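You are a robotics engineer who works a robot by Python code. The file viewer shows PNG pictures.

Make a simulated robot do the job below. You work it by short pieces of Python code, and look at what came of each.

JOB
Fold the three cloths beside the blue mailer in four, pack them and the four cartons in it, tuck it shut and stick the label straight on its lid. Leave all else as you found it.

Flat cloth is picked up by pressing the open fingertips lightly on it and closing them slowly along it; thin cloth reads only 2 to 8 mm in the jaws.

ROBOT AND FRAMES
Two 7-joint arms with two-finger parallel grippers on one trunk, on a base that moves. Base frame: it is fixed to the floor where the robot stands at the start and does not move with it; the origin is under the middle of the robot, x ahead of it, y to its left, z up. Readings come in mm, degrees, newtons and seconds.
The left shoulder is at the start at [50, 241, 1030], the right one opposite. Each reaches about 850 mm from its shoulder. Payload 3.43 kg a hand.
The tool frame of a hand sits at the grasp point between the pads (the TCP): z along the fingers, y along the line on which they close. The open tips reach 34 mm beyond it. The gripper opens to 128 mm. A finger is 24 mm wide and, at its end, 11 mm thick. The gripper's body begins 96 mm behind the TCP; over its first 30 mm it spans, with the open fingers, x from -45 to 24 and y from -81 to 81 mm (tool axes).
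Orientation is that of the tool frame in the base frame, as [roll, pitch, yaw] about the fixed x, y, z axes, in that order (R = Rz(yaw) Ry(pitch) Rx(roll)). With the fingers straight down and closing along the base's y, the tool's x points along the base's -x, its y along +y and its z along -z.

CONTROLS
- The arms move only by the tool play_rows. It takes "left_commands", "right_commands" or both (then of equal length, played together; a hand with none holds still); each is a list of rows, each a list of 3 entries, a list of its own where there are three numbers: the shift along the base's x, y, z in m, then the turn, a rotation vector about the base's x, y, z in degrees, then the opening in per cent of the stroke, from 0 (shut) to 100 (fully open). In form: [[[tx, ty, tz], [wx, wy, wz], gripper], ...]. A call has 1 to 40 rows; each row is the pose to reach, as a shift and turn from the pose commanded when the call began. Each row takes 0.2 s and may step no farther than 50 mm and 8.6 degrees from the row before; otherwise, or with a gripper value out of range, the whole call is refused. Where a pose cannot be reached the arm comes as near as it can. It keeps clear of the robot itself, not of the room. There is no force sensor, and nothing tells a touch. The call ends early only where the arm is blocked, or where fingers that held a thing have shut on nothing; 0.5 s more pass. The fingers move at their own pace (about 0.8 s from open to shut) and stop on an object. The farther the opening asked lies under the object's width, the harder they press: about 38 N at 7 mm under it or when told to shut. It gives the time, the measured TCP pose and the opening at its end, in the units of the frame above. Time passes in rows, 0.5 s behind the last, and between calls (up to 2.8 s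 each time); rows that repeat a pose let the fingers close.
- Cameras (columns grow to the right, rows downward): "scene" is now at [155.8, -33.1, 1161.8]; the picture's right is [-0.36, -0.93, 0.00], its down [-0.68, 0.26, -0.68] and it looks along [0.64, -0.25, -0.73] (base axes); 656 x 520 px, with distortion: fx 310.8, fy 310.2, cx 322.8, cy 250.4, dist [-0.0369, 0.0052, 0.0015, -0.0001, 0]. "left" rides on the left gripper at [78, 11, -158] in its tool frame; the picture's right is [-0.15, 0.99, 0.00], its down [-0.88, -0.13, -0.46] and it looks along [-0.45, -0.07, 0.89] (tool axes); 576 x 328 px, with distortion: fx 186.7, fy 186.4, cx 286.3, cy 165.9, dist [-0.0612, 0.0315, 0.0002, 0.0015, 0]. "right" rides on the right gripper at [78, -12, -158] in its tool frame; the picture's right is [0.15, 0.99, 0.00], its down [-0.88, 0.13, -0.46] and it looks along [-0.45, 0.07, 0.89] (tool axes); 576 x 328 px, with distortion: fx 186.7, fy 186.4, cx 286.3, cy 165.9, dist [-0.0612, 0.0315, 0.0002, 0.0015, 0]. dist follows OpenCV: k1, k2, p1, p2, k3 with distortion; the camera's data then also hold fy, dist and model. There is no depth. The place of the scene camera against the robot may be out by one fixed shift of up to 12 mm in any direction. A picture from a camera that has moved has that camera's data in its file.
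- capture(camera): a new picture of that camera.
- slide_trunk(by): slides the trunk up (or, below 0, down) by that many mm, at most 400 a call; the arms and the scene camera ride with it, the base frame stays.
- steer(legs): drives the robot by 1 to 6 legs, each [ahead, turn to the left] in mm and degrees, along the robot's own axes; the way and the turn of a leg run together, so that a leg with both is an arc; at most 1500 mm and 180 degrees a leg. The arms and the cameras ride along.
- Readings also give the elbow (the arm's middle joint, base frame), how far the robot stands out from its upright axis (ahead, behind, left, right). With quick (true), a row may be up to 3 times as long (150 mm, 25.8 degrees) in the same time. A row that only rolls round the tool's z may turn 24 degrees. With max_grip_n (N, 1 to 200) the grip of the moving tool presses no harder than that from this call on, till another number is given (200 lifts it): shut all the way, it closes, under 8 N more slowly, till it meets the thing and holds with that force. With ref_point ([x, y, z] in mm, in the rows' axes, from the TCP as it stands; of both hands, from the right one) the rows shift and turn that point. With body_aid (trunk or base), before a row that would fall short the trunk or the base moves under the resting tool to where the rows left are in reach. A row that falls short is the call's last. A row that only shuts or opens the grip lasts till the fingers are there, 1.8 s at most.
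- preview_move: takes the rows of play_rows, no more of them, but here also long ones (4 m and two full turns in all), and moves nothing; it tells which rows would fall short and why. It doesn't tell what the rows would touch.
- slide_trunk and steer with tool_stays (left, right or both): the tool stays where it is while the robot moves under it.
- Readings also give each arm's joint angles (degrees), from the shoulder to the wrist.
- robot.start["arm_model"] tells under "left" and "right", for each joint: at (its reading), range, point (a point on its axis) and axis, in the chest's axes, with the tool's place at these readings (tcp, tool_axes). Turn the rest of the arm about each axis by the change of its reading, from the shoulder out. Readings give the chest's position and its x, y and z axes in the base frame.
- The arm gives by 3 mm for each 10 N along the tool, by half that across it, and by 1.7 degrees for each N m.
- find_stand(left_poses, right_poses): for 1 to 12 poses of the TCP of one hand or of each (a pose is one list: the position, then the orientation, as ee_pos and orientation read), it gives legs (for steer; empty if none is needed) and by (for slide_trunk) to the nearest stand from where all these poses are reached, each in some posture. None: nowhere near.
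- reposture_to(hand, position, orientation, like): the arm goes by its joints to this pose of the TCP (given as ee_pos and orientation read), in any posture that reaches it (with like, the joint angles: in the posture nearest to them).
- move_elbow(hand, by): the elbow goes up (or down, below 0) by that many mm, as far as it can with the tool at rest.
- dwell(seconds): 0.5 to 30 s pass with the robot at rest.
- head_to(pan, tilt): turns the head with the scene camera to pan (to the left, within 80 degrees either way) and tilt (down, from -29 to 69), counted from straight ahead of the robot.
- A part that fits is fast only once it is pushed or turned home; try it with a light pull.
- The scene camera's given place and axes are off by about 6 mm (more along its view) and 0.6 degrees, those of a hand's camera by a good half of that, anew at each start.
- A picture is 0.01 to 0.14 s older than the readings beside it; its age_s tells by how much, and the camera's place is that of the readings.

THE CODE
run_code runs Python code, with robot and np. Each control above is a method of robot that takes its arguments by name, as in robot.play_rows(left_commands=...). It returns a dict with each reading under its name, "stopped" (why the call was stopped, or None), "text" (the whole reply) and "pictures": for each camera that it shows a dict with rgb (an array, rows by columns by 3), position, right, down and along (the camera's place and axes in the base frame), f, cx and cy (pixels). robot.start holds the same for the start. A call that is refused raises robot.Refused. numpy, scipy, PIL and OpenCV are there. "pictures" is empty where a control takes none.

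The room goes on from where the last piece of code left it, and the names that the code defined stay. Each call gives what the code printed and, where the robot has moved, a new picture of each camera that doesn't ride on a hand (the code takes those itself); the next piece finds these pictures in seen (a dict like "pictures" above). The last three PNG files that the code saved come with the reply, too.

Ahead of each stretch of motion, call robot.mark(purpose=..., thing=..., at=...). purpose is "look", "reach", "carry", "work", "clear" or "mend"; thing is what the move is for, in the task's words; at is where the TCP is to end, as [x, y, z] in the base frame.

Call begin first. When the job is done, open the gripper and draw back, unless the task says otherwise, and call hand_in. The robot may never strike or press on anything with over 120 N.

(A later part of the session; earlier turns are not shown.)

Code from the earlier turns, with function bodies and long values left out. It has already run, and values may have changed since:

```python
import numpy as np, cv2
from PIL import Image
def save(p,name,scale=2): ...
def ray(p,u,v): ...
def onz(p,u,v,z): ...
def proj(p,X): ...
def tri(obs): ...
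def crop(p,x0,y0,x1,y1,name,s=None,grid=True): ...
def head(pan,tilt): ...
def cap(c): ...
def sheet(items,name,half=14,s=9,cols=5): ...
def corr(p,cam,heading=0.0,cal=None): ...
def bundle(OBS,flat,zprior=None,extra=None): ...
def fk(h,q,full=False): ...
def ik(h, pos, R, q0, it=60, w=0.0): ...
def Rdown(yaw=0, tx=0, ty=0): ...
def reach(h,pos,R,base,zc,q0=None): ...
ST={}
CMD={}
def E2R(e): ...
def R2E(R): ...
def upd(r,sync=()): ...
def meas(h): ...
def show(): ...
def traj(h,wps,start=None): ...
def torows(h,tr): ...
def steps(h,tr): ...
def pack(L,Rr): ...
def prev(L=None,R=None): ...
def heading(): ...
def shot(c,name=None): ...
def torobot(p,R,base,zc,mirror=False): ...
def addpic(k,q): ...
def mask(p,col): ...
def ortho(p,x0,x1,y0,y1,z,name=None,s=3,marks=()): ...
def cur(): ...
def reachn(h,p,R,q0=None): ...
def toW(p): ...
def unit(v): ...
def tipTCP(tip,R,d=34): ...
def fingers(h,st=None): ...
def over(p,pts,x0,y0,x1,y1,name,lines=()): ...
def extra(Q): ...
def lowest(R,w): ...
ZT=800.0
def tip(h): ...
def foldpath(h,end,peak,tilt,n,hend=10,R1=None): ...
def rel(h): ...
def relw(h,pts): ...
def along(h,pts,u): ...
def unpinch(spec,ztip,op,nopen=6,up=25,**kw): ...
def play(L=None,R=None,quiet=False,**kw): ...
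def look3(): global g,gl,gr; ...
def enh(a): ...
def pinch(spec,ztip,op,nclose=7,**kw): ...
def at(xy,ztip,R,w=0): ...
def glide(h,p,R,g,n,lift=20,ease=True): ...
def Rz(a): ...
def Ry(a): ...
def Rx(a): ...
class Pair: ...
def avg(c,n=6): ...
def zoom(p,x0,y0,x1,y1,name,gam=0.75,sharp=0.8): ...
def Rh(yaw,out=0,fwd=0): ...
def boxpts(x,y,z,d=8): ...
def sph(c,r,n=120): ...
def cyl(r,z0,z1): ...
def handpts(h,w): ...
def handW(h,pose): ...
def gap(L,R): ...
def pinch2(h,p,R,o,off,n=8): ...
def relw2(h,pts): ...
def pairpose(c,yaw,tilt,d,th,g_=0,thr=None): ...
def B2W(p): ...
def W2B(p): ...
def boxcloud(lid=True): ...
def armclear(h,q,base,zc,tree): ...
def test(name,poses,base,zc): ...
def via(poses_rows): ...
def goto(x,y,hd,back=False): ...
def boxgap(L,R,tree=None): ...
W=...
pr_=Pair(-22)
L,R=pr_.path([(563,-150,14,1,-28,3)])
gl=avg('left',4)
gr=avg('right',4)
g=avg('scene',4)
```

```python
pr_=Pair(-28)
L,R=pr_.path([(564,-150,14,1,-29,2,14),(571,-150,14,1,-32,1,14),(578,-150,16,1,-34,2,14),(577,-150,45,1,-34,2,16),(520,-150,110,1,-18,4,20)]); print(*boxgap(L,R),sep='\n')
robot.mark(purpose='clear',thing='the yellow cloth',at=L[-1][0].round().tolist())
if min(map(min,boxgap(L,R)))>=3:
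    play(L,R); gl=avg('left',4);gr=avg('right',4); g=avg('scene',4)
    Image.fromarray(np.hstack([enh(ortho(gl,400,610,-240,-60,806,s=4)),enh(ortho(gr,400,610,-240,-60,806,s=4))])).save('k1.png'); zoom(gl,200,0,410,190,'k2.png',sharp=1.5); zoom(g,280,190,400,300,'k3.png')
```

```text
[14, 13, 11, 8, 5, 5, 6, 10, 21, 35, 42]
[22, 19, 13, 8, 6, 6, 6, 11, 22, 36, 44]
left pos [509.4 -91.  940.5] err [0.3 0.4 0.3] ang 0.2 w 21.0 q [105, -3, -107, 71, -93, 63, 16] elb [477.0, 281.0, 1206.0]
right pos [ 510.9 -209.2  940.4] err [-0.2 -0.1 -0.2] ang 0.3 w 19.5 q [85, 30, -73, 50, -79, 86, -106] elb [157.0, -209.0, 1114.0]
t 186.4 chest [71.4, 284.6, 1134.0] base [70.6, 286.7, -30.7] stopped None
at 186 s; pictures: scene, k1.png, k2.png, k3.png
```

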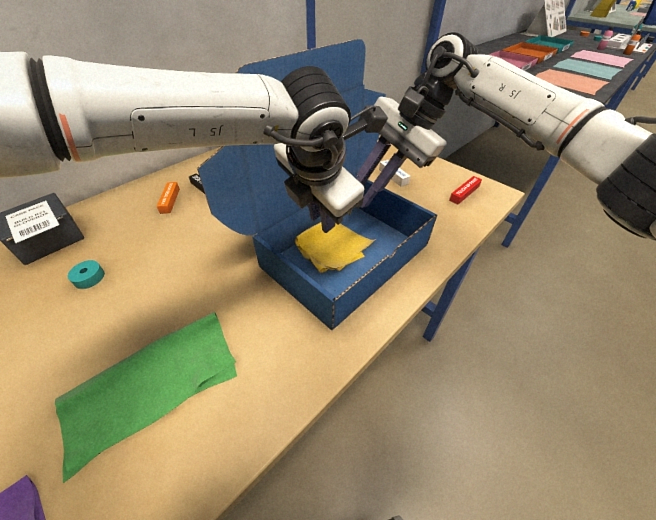

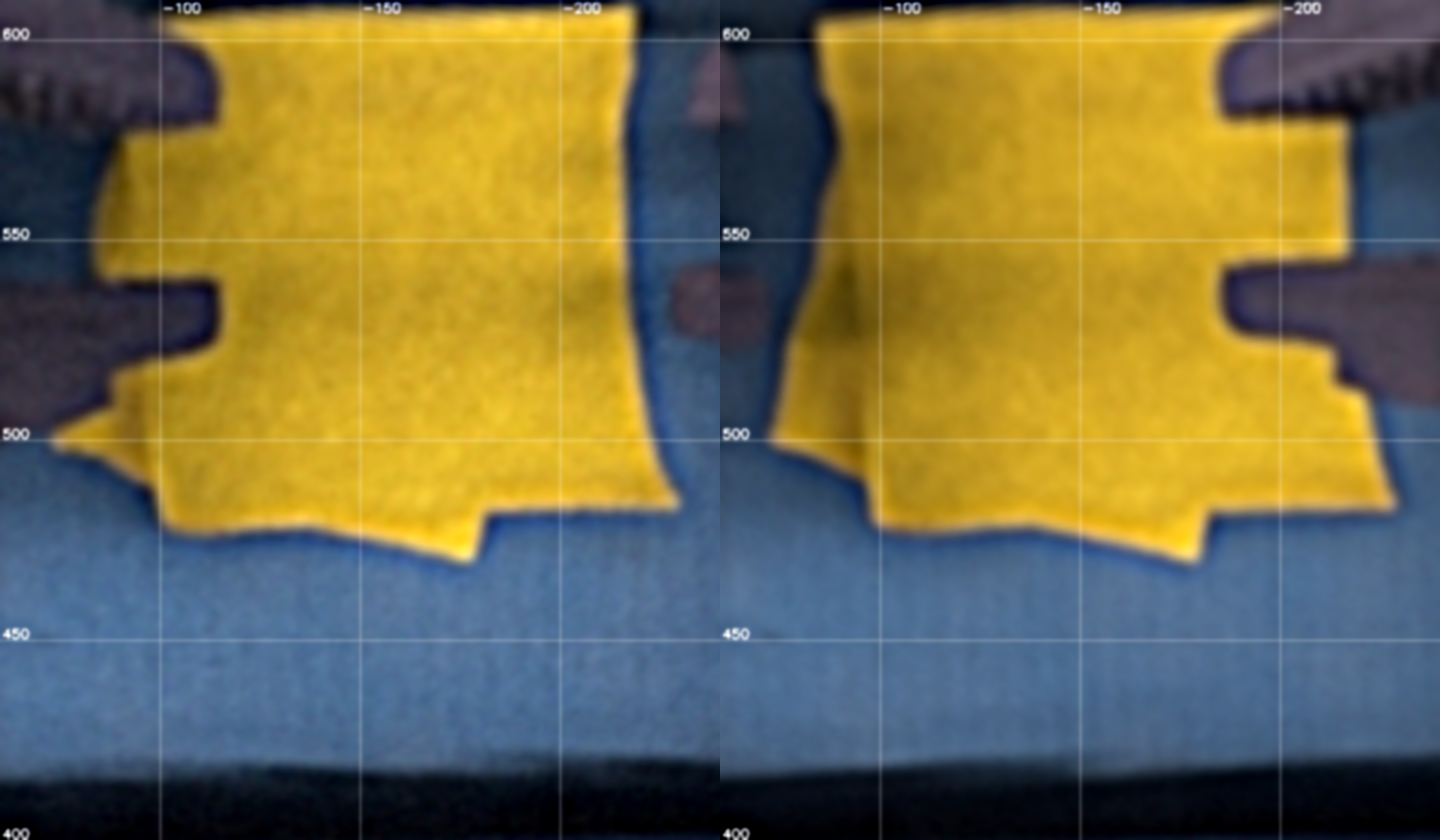

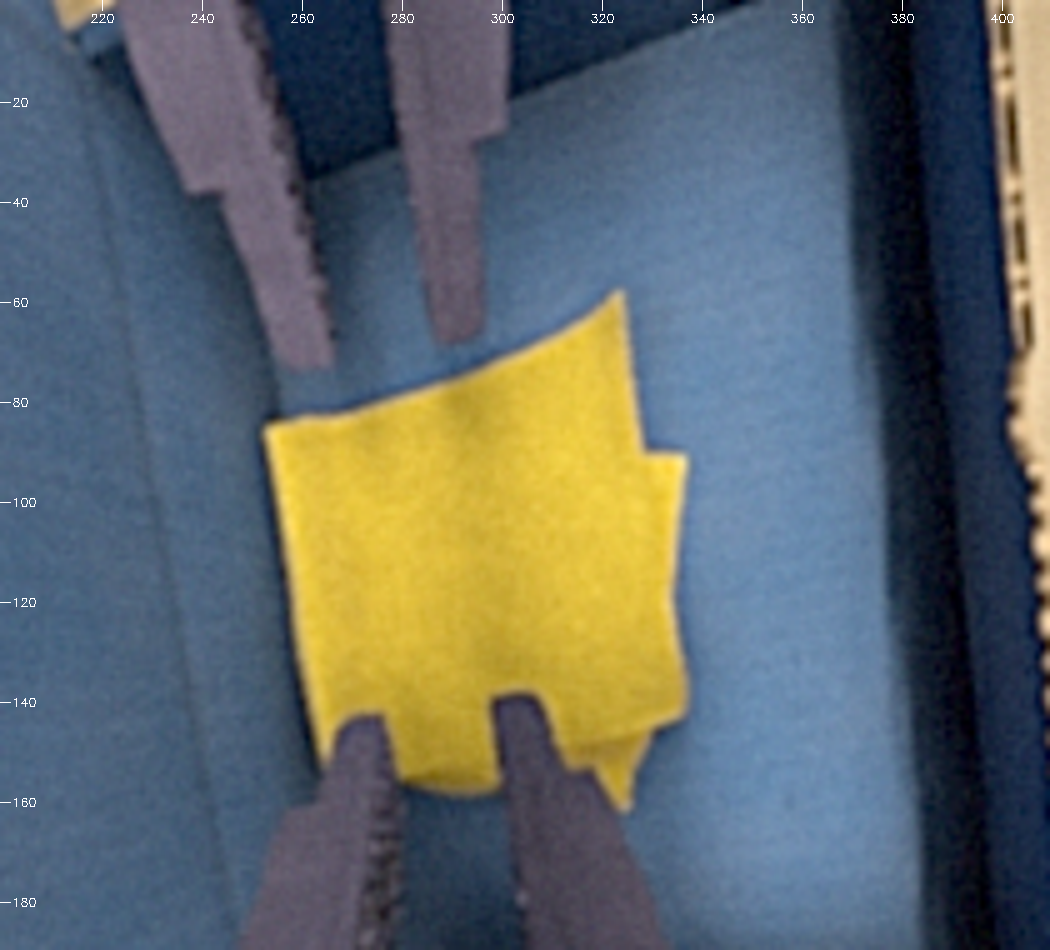

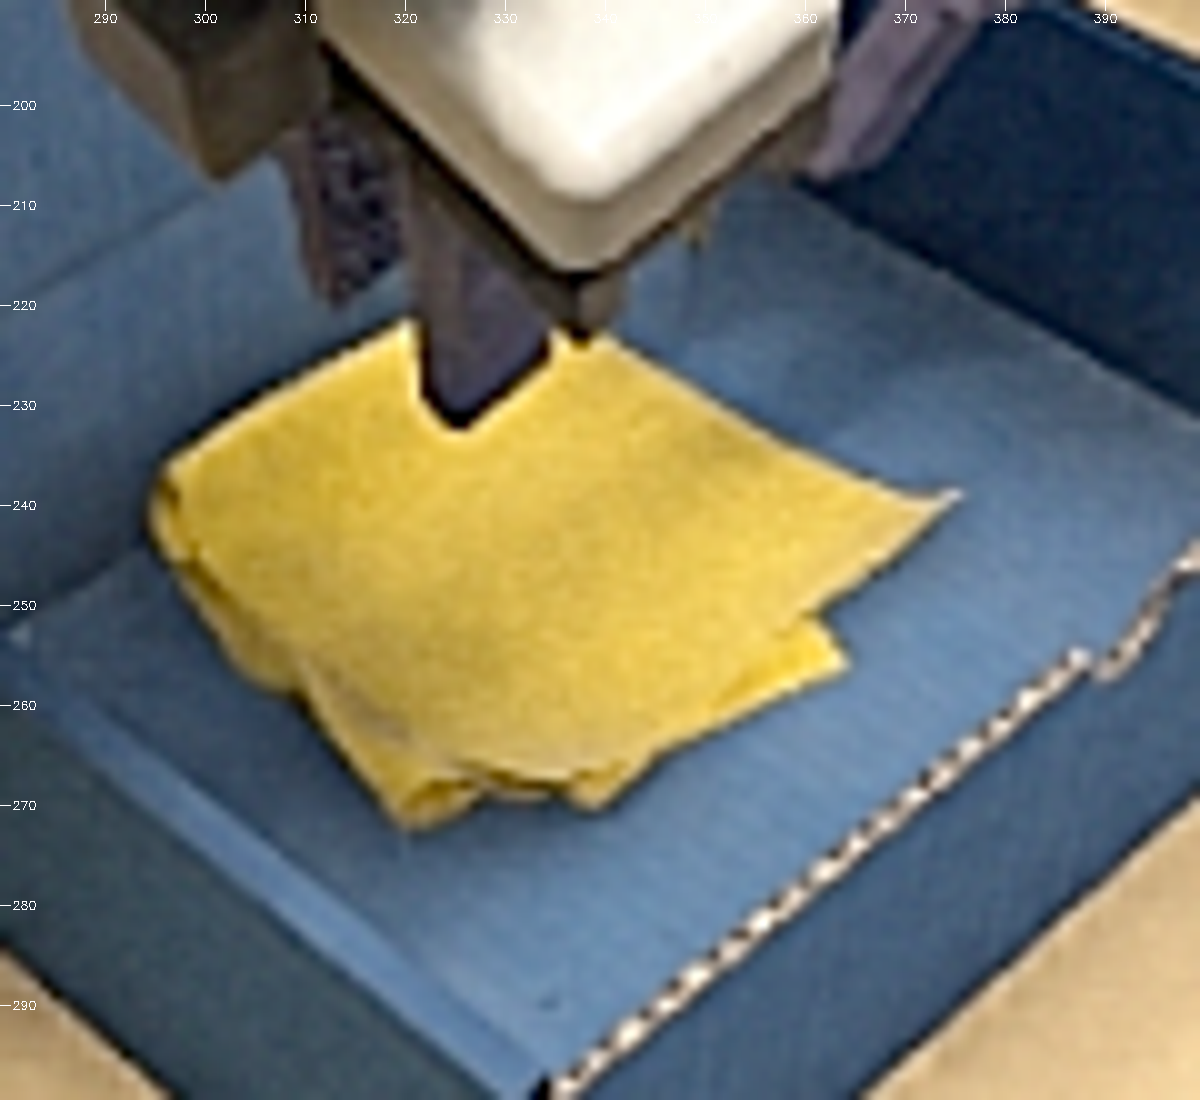

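```python
print(tri([(gl,337,90.7),(g,364.3,255.5)]),tri([(gl,324,57.5),(g,376,238.7)]),tri([(gl,325,162),(g,320,272.5)]))
def lowpt(R,w=0):
    c=[R@[x,y,34] for x in(-11,11) for y in(-w/2-10,w/2+10)]; return min(c,key=lambda v:v[2])
def atc(pt,R,w=0): return np.array(pt,float)-lowpt(R,w)
RL=Rz(1)@Ry(-22)@Rh(90,20); RR=Rz(1)@Ry(-27)@Rh(-90,20)
pl0=atc((545,-100,803.3),RL); s0=atc((474,-173,801.5),RR); s1=atc((480,-215,801.5),RR)
L=traj('left',[(pl0+[0,0,30],RL,0,3),(pl0+[0,0,6],RL,0,2),(pl0,RL,0,2)])
R=traj('right',[(s0+[2,0,35],RR,0,4),(s0+[0,0,6],RR,0,2),(s0,RR,0,2),(s0,RR,0,1),(s1,RR,0,6)])
print(gap(L,R),*boxgap(L,R),sep='\n')
```

```text
(array([ 469.3, -175.9,  813.4]), [0.7, 0.7]) (array([ 480.6, -223.5,  822.5]), [0.4, 0.4]) (array([496.2, -74.5, 818.1]), [0.9, 0.9])
[19, 28, 37, 45, 46, 46, 47, 47, 47, 47, 48, 50, 53, 58, 64]
[29, 20, 18, 18, 18, 18, 18]
[63, 57, 44, 34, 25, 16, 12, 11, 11, 11, 10, 10, 10, 9, 9]
at 186 s; pictures: none, as the robot has not moved
```

```python
robot.mark(purpose='mend',thing='the yellow cloth',at=s1.round().tolist())
play(L,R); gl=avg('left',3);gr=avg('right',3); g=avg('scene',3)
Image.fromarray(np.hstack([enh(ortho(gl,420,610,-240,-60,806,s=4)),enh(ortho(gr,420,610,-240,-60,806,s=4))])).save('k1.png'); zoom(gl,230,0,440,200,'k2.png',sharp=1.5)
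```

```text
left pos [540.6 -98.4 841.4] err [-0.3  0.4  1.2] ang 0.3 w 0.0 q [94, -7, -115, 64, -103, 54, 18] elb [473.0, 263.0, 1148.0]
right pos [ 472.9 -215.2  840.2] err [0.2 1.2 2.3] ang 0.6 w 0.0 q [68, 43, -70, 68, -79, 67, -111] elb [81.0, -234.0, 1053.0]
t 189.8 chest [71.2, 285.0, 1134.0] base [70.6, 286.7, -30.7] stopped None
at 190 s; pictures: scene, k1.png, k2.png
```

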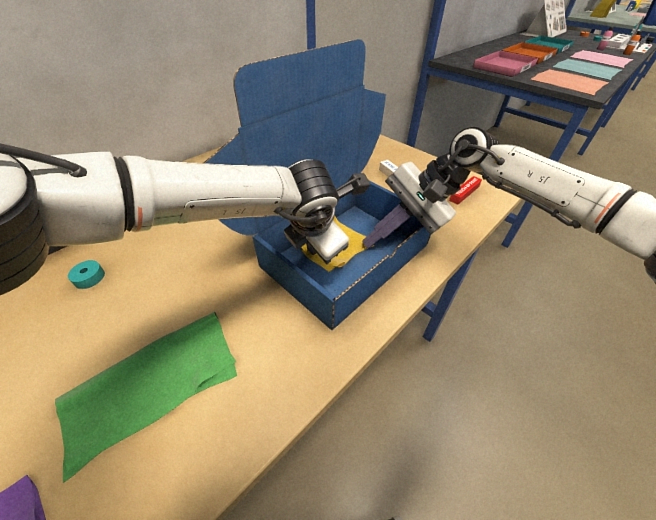

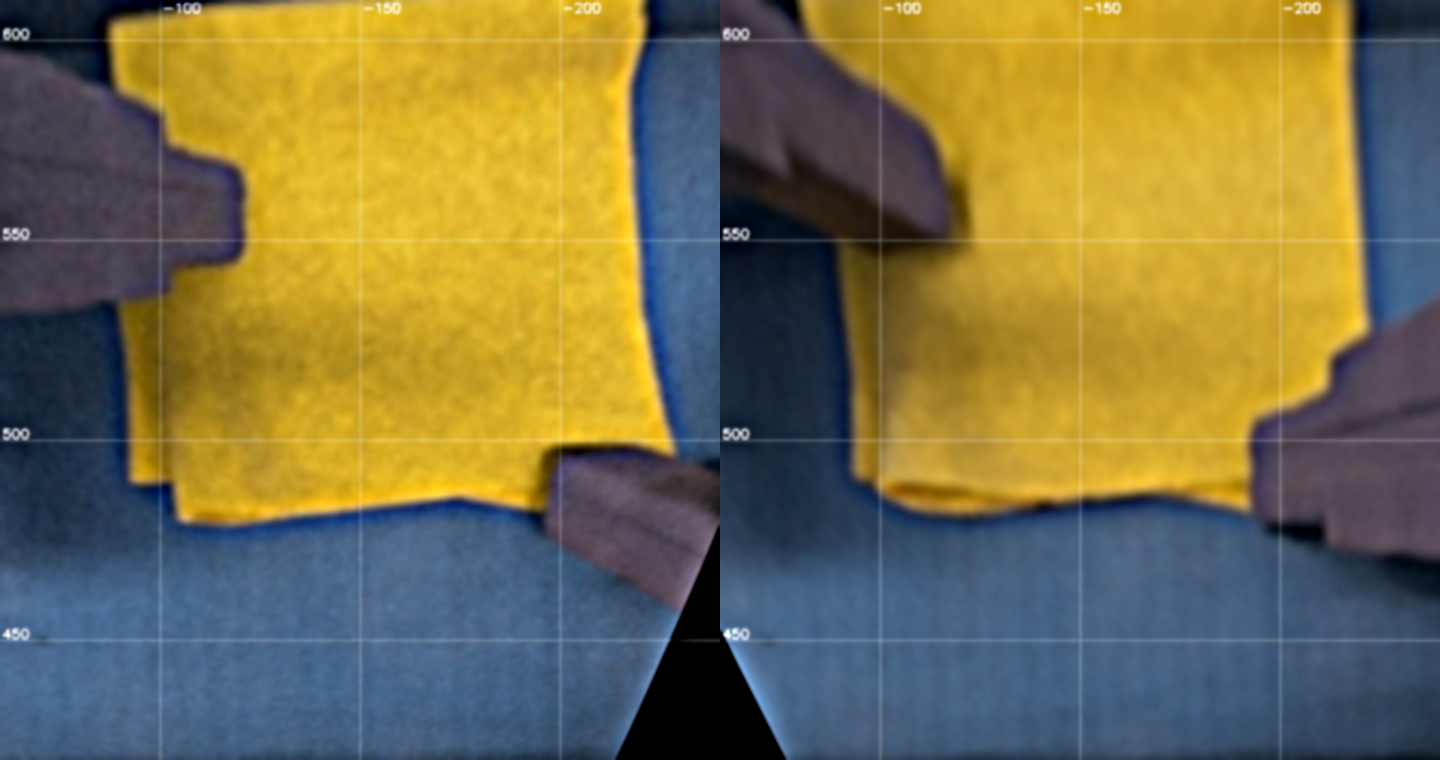

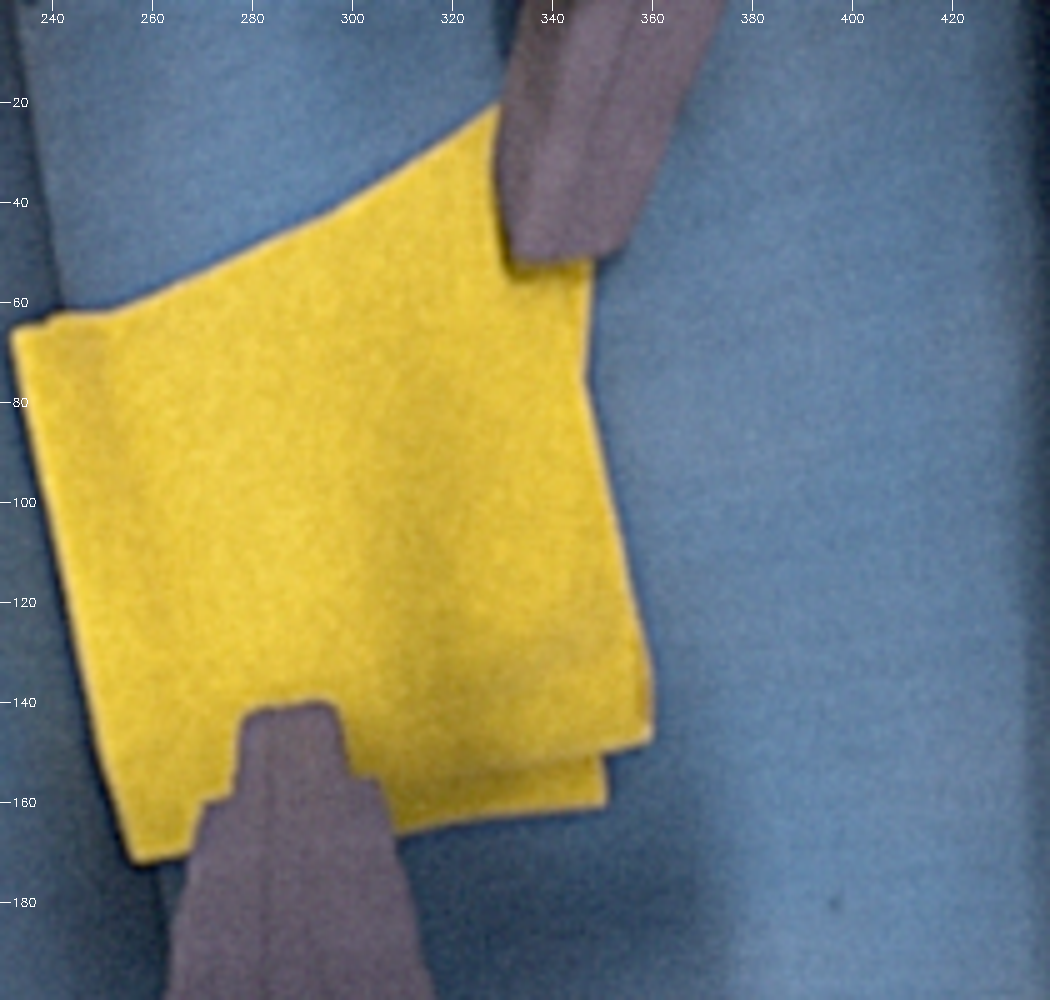

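```python
import inspect
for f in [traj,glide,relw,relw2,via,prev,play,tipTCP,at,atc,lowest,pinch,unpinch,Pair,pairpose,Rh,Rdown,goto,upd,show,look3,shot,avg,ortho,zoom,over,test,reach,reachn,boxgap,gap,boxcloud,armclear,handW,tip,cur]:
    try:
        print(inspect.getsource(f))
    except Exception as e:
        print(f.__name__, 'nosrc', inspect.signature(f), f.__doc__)
show()
```

```text
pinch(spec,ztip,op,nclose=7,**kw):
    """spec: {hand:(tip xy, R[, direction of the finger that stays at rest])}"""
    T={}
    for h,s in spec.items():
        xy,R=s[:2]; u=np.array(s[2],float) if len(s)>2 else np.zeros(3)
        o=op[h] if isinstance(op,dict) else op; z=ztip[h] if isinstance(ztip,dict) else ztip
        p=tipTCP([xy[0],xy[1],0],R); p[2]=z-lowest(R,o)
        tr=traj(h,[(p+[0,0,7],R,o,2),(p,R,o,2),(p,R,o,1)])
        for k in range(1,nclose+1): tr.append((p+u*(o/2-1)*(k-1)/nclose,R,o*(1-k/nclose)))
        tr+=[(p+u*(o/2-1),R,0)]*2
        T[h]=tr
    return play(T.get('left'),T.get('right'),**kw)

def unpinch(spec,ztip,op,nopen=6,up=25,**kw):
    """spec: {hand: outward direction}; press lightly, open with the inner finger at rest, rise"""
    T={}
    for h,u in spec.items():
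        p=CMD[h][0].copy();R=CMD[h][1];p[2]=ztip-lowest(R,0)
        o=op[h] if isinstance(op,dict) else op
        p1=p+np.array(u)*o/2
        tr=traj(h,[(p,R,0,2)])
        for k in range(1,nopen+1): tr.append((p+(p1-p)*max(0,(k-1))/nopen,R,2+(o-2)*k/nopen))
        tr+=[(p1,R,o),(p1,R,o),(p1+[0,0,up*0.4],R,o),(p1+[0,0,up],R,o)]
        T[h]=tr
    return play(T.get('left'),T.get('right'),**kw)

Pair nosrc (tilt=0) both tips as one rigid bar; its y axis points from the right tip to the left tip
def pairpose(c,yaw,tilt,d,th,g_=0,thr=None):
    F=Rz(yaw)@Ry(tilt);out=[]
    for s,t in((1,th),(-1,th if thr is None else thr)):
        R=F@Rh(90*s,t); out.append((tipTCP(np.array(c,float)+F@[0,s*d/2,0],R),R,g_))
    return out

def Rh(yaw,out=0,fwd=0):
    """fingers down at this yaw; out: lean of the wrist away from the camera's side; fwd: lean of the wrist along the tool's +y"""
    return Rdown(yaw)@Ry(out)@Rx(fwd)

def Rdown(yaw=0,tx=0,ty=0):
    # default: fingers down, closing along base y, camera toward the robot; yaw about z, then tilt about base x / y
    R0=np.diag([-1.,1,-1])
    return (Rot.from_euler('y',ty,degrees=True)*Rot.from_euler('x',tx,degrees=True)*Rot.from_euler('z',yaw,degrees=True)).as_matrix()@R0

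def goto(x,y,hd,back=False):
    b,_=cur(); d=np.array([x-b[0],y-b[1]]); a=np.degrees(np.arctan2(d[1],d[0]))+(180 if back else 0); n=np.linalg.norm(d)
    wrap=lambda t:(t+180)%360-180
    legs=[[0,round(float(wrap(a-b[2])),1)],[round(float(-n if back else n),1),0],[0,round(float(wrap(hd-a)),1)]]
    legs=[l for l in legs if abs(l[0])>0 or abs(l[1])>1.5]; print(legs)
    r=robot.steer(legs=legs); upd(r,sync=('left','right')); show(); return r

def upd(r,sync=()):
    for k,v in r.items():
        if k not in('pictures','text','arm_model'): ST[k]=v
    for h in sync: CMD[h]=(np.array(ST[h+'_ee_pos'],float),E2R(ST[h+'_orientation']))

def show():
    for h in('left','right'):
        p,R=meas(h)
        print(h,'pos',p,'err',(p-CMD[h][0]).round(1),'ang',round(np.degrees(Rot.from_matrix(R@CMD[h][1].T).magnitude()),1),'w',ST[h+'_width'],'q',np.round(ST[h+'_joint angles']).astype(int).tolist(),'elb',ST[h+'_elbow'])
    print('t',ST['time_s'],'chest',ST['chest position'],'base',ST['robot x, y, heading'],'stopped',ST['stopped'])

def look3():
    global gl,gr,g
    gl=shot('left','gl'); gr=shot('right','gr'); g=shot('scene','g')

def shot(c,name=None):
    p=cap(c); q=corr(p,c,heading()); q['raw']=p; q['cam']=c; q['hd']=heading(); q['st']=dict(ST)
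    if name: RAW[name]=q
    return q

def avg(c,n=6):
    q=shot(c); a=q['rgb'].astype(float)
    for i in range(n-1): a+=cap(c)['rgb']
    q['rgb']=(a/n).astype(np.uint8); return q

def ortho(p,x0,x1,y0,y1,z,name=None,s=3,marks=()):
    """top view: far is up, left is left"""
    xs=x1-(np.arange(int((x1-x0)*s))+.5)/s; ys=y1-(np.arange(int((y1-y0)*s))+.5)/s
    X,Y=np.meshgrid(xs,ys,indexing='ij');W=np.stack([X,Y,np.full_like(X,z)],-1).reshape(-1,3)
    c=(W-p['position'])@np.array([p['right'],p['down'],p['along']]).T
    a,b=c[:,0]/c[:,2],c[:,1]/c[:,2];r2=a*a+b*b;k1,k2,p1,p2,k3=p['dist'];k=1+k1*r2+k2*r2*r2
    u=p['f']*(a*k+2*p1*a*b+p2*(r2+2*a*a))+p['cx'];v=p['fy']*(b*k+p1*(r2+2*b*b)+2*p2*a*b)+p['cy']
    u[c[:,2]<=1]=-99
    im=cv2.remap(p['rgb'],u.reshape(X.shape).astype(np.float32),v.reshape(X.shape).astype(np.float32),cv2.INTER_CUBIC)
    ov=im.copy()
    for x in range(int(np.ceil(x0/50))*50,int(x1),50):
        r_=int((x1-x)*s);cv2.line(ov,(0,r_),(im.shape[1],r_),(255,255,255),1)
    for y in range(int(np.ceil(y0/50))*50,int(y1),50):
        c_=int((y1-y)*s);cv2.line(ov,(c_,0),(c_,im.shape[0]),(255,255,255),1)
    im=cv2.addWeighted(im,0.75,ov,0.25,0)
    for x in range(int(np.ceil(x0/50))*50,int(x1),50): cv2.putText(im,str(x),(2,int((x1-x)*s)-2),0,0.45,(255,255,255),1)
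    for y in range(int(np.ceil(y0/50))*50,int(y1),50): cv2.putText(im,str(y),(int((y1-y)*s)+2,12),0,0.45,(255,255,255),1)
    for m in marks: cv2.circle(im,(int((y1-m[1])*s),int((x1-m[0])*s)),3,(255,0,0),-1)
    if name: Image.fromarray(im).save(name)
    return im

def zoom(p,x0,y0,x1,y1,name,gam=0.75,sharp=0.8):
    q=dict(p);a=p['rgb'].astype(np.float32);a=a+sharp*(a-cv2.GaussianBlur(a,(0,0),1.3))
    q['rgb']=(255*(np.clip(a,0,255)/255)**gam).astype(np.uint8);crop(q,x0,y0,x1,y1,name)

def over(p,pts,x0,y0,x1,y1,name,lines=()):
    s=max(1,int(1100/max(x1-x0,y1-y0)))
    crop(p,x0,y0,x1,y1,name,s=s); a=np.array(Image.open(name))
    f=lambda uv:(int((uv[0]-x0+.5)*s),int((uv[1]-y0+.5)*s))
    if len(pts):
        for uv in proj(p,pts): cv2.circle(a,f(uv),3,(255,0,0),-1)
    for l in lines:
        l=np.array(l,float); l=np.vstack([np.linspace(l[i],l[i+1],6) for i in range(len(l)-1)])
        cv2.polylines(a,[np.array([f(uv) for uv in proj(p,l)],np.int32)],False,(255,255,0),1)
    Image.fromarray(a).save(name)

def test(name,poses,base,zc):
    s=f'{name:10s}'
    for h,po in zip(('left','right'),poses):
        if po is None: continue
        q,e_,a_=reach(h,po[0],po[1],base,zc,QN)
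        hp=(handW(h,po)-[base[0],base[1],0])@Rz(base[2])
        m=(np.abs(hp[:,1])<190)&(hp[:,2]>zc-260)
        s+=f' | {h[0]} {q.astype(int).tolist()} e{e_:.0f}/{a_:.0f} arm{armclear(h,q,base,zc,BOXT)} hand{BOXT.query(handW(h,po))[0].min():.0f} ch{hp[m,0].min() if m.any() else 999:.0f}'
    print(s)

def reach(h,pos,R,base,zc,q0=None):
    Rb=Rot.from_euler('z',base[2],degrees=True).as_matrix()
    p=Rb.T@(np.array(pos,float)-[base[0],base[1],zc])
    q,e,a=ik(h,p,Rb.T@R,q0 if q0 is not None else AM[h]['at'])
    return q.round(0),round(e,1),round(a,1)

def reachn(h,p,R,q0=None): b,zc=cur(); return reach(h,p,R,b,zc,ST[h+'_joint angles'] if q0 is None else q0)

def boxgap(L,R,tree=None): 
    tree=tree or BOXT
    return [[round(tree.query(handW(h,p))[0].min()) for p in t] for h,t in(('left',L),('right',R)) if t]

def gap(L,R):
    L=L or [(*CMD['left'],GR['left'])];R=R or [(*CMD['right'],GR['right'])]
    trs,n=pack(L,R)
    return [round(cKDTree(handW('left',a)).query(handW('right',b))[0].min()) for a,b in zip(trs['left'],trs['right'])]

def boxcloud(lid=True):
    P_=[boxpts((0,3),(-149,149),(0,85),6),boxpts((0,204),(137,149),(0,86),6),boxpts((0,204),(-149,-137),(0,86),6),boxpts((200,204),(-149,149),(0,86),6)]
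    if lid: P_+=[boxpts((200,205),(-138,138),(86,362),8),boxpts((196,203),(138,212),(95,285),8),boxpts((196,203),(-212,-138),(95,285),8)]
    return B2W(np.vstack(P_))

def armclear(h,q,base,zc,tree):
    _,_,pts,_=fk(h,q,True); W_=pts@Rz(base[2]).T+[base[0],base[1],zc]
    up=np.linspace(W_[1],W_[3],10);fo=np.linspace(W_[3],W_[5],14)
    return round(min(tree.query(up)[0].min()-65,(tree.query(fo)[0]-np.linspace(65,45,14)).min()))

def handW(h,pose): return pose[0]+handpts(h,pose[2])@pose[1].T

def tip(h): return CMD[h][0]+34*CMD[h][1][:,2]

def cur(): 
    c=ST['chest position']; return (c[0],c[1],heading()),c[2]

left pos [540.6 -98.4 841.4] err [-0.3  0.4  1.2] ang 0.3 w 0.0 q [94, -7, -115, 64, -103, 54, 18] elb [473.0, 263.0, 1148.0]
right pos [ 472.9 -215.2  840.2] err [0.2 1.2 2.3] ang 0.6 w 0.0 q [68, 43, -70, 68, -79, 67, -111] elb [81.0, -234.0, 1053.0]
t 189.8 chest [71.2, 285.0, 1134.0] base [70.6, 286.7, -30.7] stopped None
at 190 s; pictures: none, as the robot has not moved
```

```python
look3()
zoom(g,0,0,656,520,'a.png'); zoom(gl,0,0,576,328,'b.png'); zoom(gr,0,0,576,328,'c.png')
```

```text
at 190 s; pictures: a.png, b.png, c.png
```

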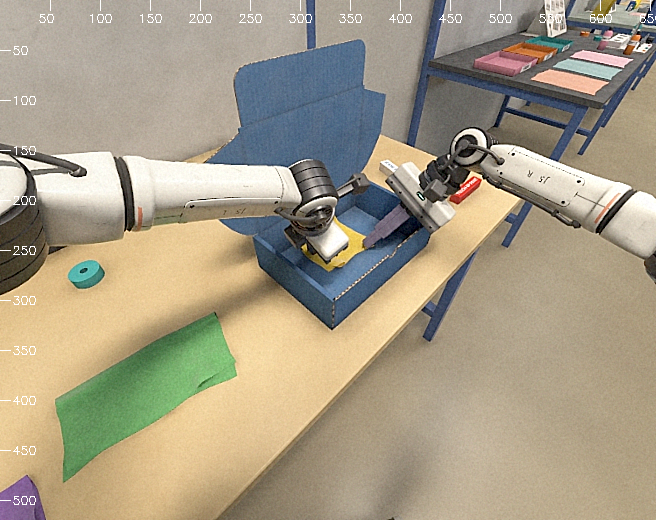

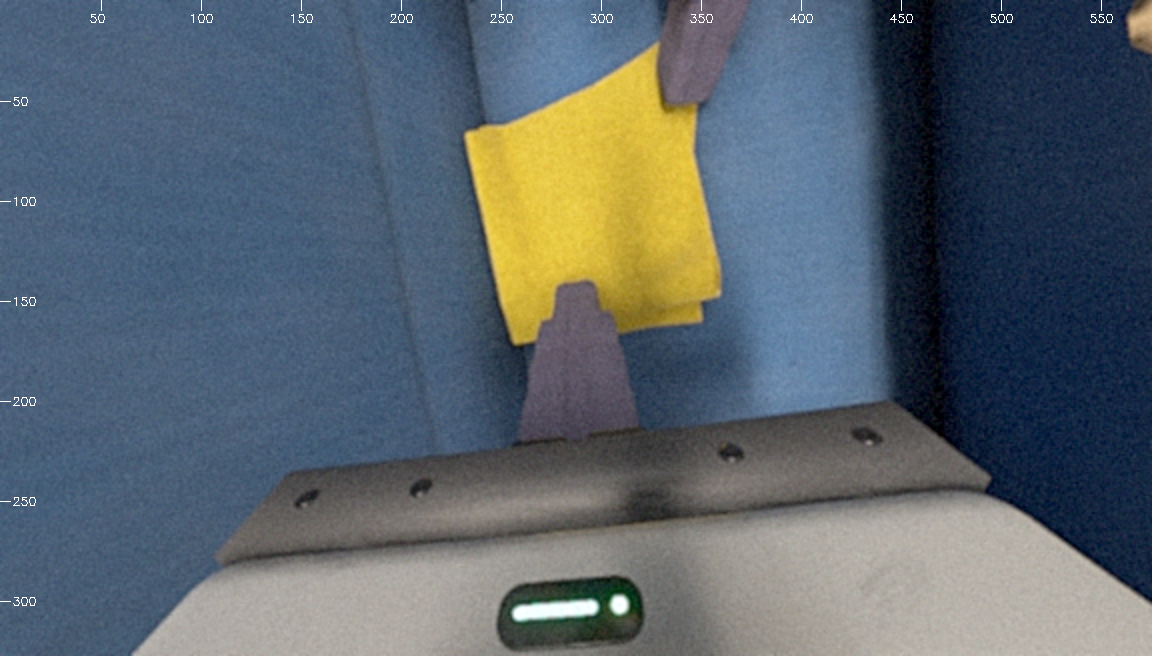

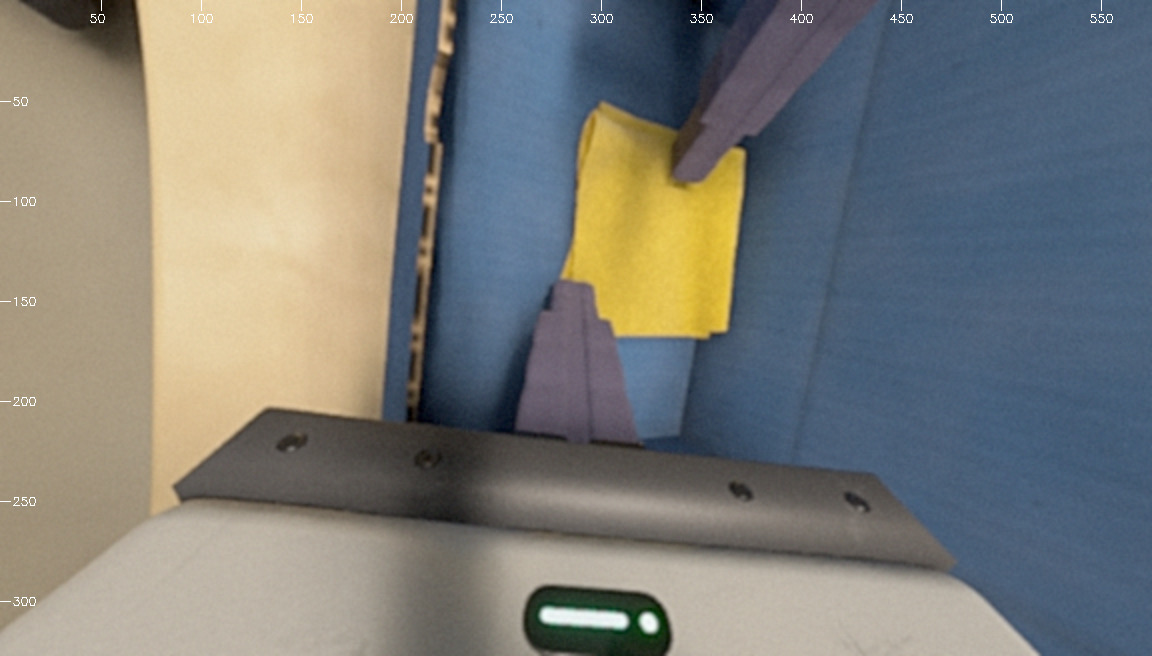

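```python
g=avg('scene',6)
ortho(g,400,650,80,430,801,'a.png',s=3)
b,zc=cur()
for h_ in (100,40):
    P=pairpose((517,254,ZT+h_),-96,0,95,20,56)
    test('pre%d'%h_,P,b,zc)
print(ST['left_joint angles'],ST['right_joint angles'])
```

```text
pre100     | l [98, 44, -98, 85, -66, 96, -114] e0/0 arm159 hand108 ch445 | r [104, -14, -96, 94, -97, 77, 86] e0/0 arm228 hand197 ch216
pre40      | l [89, 44, -96, 85, -72, 92, -115] e0/0 arm145 hand108 ch457 | r [94, -15, -100, 94, -108, 77, 87] e0/0 arm212 hand197 ch216
[94.3, -6.6, -115.4, 63.8, -103.2, 54.5, 18.3] [68.4, 43.4, -70.5, 67.6, -78.8, 67.1, -111.2]
at 190 s; pictures: a.png
```

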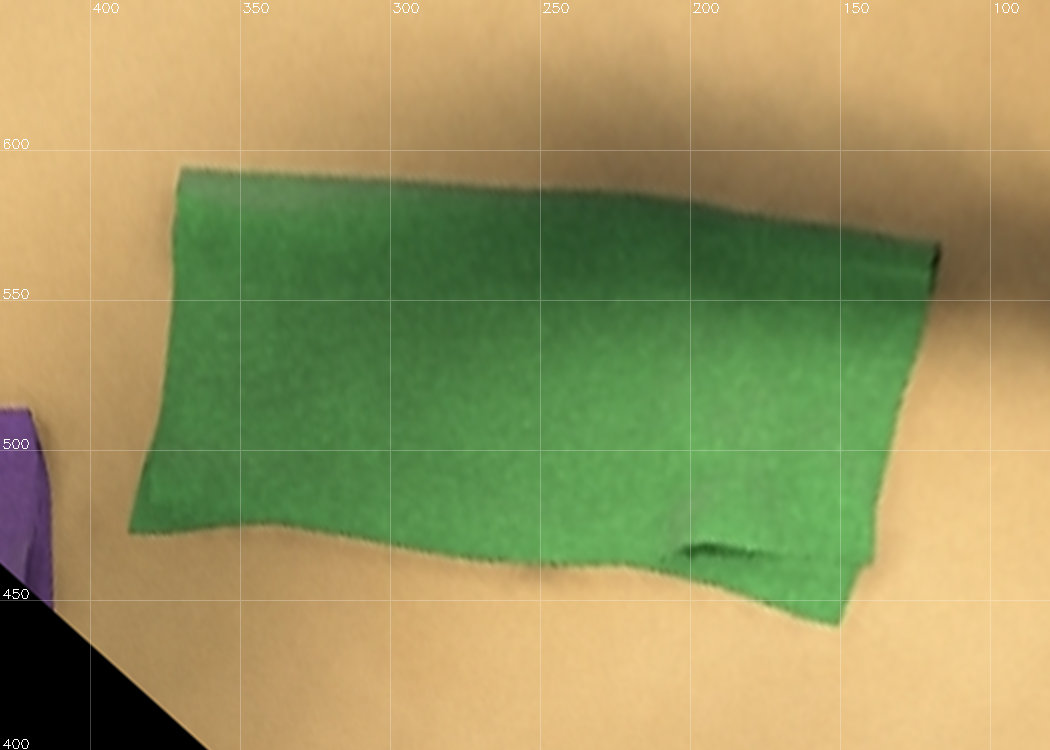

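```python
P0=[(CMD[h][0]+[0,0,18],CMD[h][1],0) for h in('left','right')]
P1=pairpose((505,-150,ZT+118),1,-18,115,20,10)
P2=pairpose((470,10,ZT+150),-30,-8,110,20,30)
P3=pairpose((490,170,ZT+125),-72,0,100,20,50)
P4=pairpose((520,253,ZT+60),-96,0,95,20,56)
L,R=via([(P0,2),(P1,4),(P2,6),(P3,6),(P4,5)])
print(boxgap(L,R)); print(gap(L,R)); prev(L,R)
b,zc=cur()
for i in range(0,len(L),2): test(str(i),(L[i],R[i]),b,zc)
```

```text
[[18, 18, 23, 37, 50, 54, 45, 37, 29, 22, 17, 22, 25, 29, 34, 42, 52, 61, 72, 83, 93, 101, 107], [15, 24, 41, 60, 65, 57, 65, 75, 68, 62, 59, 58, 56, 59, 66, 84, 107, 129, 150, 165, 175, 184, 194]]
[64, 64, 55, 43, 41, 47, 52, 52, 51, 49, 46, 42, 36, 31, 28, 27, 29, 32, 34, 34, 32, 30, 27]
rows 23 {'left': (np.float64(32.0), np.float64(7.1)), 'right': (np.float64(40.9), np.float64(7.1))}
every row is in reach
0          | l [86, -4, -101, 64, -116, 64, 14] e0/0 arm79 hand18 ch431 | r [73, 45, -78, 68, -74, 64, -111] e0/0 arm115 hand15 ch999
2          | l [90, -3, -100, 66, -112, 66, 15] e0/0 arm78 hand23 ch427 | r [78, 43, -79, 67, -74, 69, -108] e0/0 arm150 hand41 ch999
4          | l [97, -1, -98, 74, -106, 71, 18] e0/0 arm108 hand50 ch401 | r [87, 37, -82, 58, -72, 79, -107] e0/0 arm142 hand65 ch622
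6          | l [99, 4, -95, 80, -100, 71, 13] e0/0 arm117 hand45 ch397 | r [91, 36, -84, 58, -71, 82, -98] e0/0 arm137 hand65 ch606
8          | l [100, 15, -92, 90, -94, 71, 1] e0/0 arm116 hand29 ch394 | r [93, 43, -85, 80, -74, 78, -72] e0/0 arm165 hand68 ch483
10         | l [99, 27, -89, 98, -87, 73, -13] e0/0 arm121 hand17 ch385 | r [96, 44, -86, 98, -78, 76, -43] e0/0 arm189 hand59 ch405
12         | l [97, 35, -87, 100, -78, 76, -32] e0/0 arm127 hand25 ch380 | r [98, 39, -87, 107, -83, 74, -16] e0/0 arm195 hand56 ch364
14         | l [97, 39, -88, 97, -71, 81, -53] e0/0 arm132 hand34 ch387 | r [100, 30, -89, 112, -89, 73, 13] e0/0 arm200 hand66 ch320
16         | l [98, 41, -91, 92, -66, 87, -74] e0/0 arm139 hand52 ch410 | r [102, 18, -92, 113, -93, 72, 41] e0/0 arm215 hand107 ch284
18         | l [97, 42, -94, 88, -64, 91, -90] e0/0 arm140 hand72 ch410 | r [103, 7, -95, 110, -96, 73, 62] e0/0 arm222 hand150 ch253
20         | l [95, 43, -96, 86, -66, 93, -103] e0/0 arm142 hand93 ch412 | r [102, -4, -97, 104, -100, 74, 77] e0/0 arm225 hand175 ch231
22         | l [92, 43, -97, 84, -70, 93, -115] e0/0 arm143 hand107 ch454 | r [97, -15, -99, 94, -104, 77, 87] e0/0 arm216 hand194 ch219
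at 190 s; pictures: scene
```

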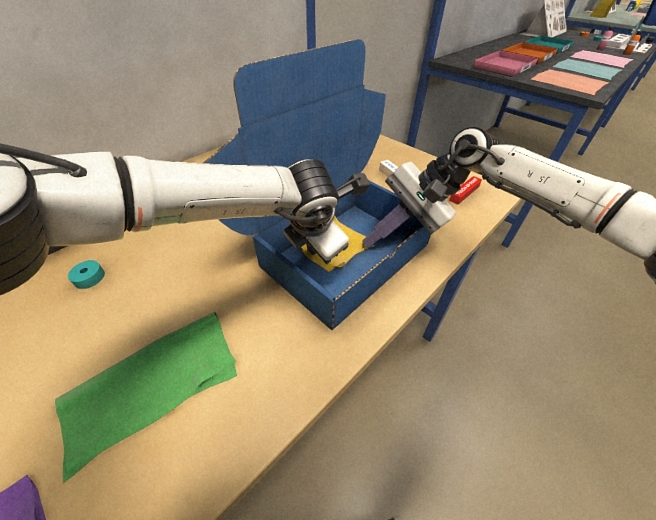

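```python
P2=pairpose((455,10,ZT+150),-30,-10,110,20,30)
L,R=via([(P0,2),(P1,4),(P2,6),(P3,6),(P4,5)])
robot.mark(purpose='clear',thing='yellow cloth',at=L[5][0].round().tolist())
play(L[:6],R[:6],quiet=True)
look3(); yl,yr=gl,gr
robot.mark(purpose='reach',thing='green cloth',at=L[-1][0].round().tolist())
play(L[6:],R[6:])
look3()
ortho(yr,400,620,-300,-10,806,'a.png',s=3)
ortho(gl,400,650,80,430,801,'b.png',s=3)
ortho(gr,400,650,80,430,801,'c.png',s=3)
```

```text
left pos [578.5 247.5 892.2] err [-0.3  0.7  0.3] ang 0.4 w 55.0 q [93, 44, -99, 85, -69, 92, -116] elb [544.0, 516.0, 1145.0]
right pos [460.3 259.2 891.4] err [-0.9  0.  -0.5] ang 0.1 w 55.0 q [88, -14, -92, 94, -112, 86, 84] elb [293.0, -20.0, 1122.0]
t 196.0 chest [71.2, 284.4, 1134.2] base [70.6, 286.7, -30.7] stopped None
at 196 s; pictures: scene, a.png, b.png, c.png
```

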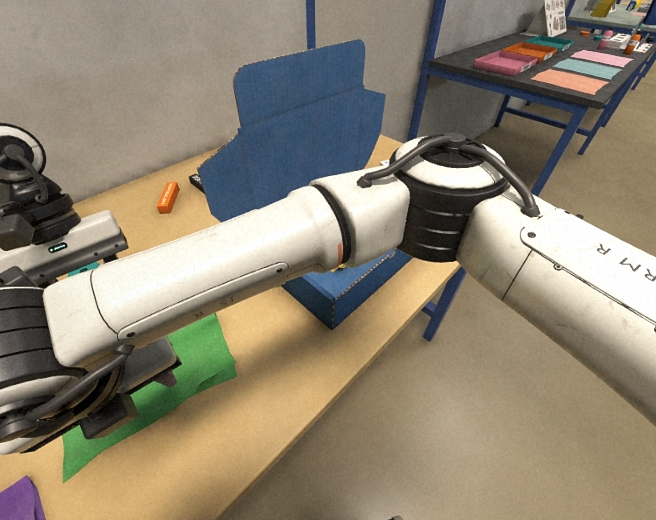

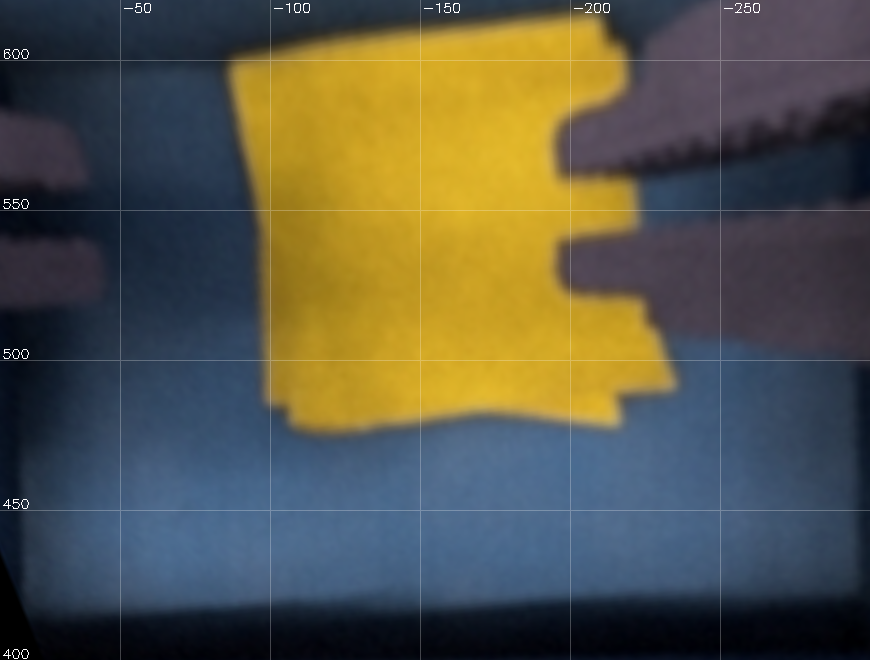

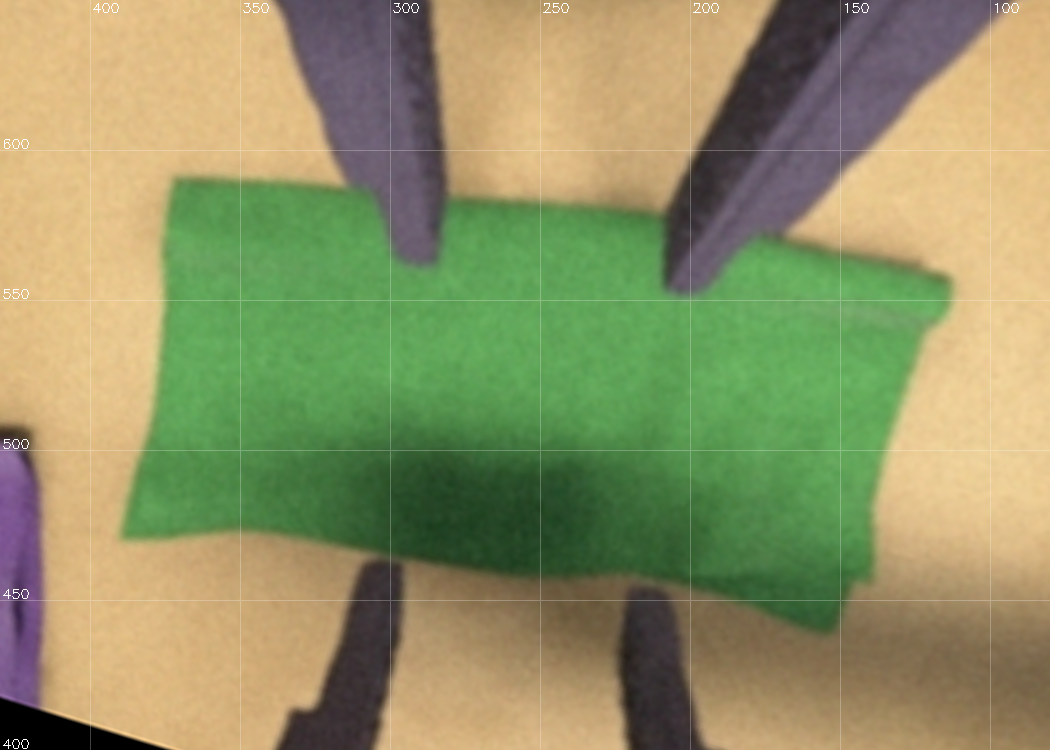

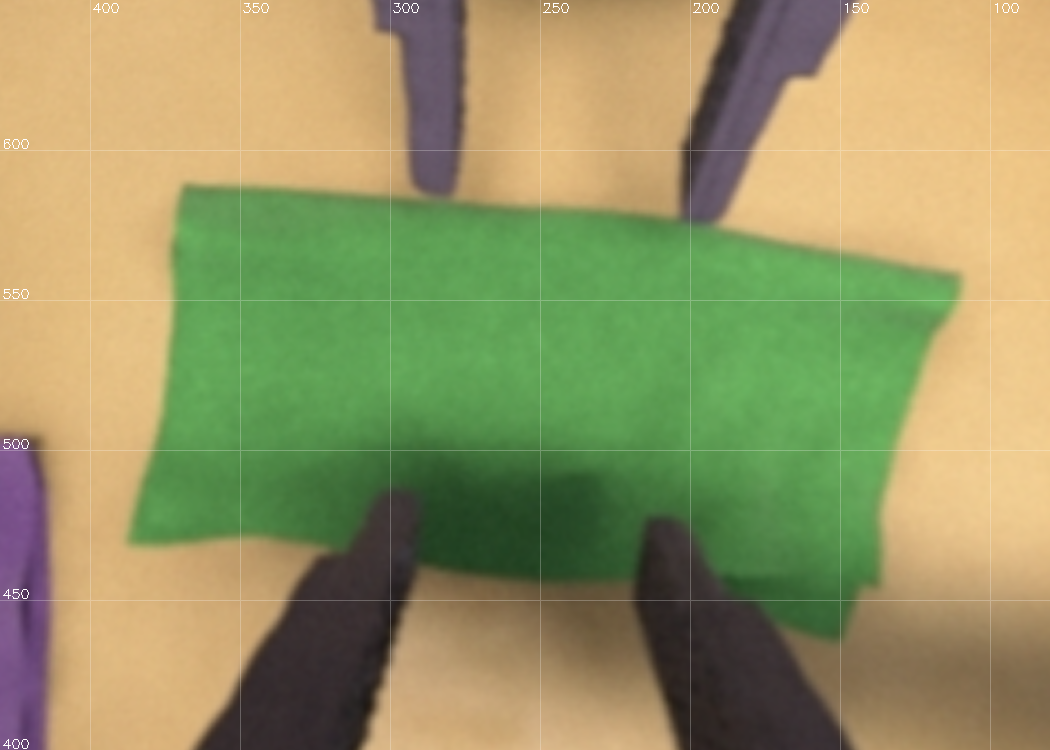

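```python
P=pairpose((519,255,ZT),-96.5,0,95,20,56)
spec={h:((p[0]+34*p[1][:,2])[:2],p[1]) for h,p in zip(('left','right'),P)}
T={}
for h,(xy,R_) in spec.items():
    p=at(xy,798.8,R_,56)
    tr=traj(h,[(p+[0,0,9],R_,56,3),(p,R_,56,2),(p,R_,56,1)])
    tr+=[(p,R_,56*(1-k/10)) for k in range(1,11)]+[(p,R_,0)]*2
    T[h]=tr
robot.mark(purpose='reach',thing='green cloth',at=T['left'][-1][0].round().tolist())
play(T['left'],T['right'])
look3()
zoom(gl,100,0,480,260,'a.png'); zoom(gr,100,0,480,260,'b.png')
```

```text
left pos [577.4 248.3 836.6] err [-0.3 -0.   2.1] ang 0.4 w 2.1 q [87, 43, -100, 83, -72, 87, -118] elb [545.0, 512.0, 1120.0]
right pos [460.4 261.9 836.6] err [0.1 0.2 2.1] ang 0.3 w 9.2 q [83, -15, -98, 92, -118, 82, 86] elb [292.0, -14.0, 1094.0]
t 201.9 chest [70.9, 284.6, 1134.2] base [70.7, 286.7, -30.7] stopped None
at 202 s; pictures: scene, a.png, b.png
```

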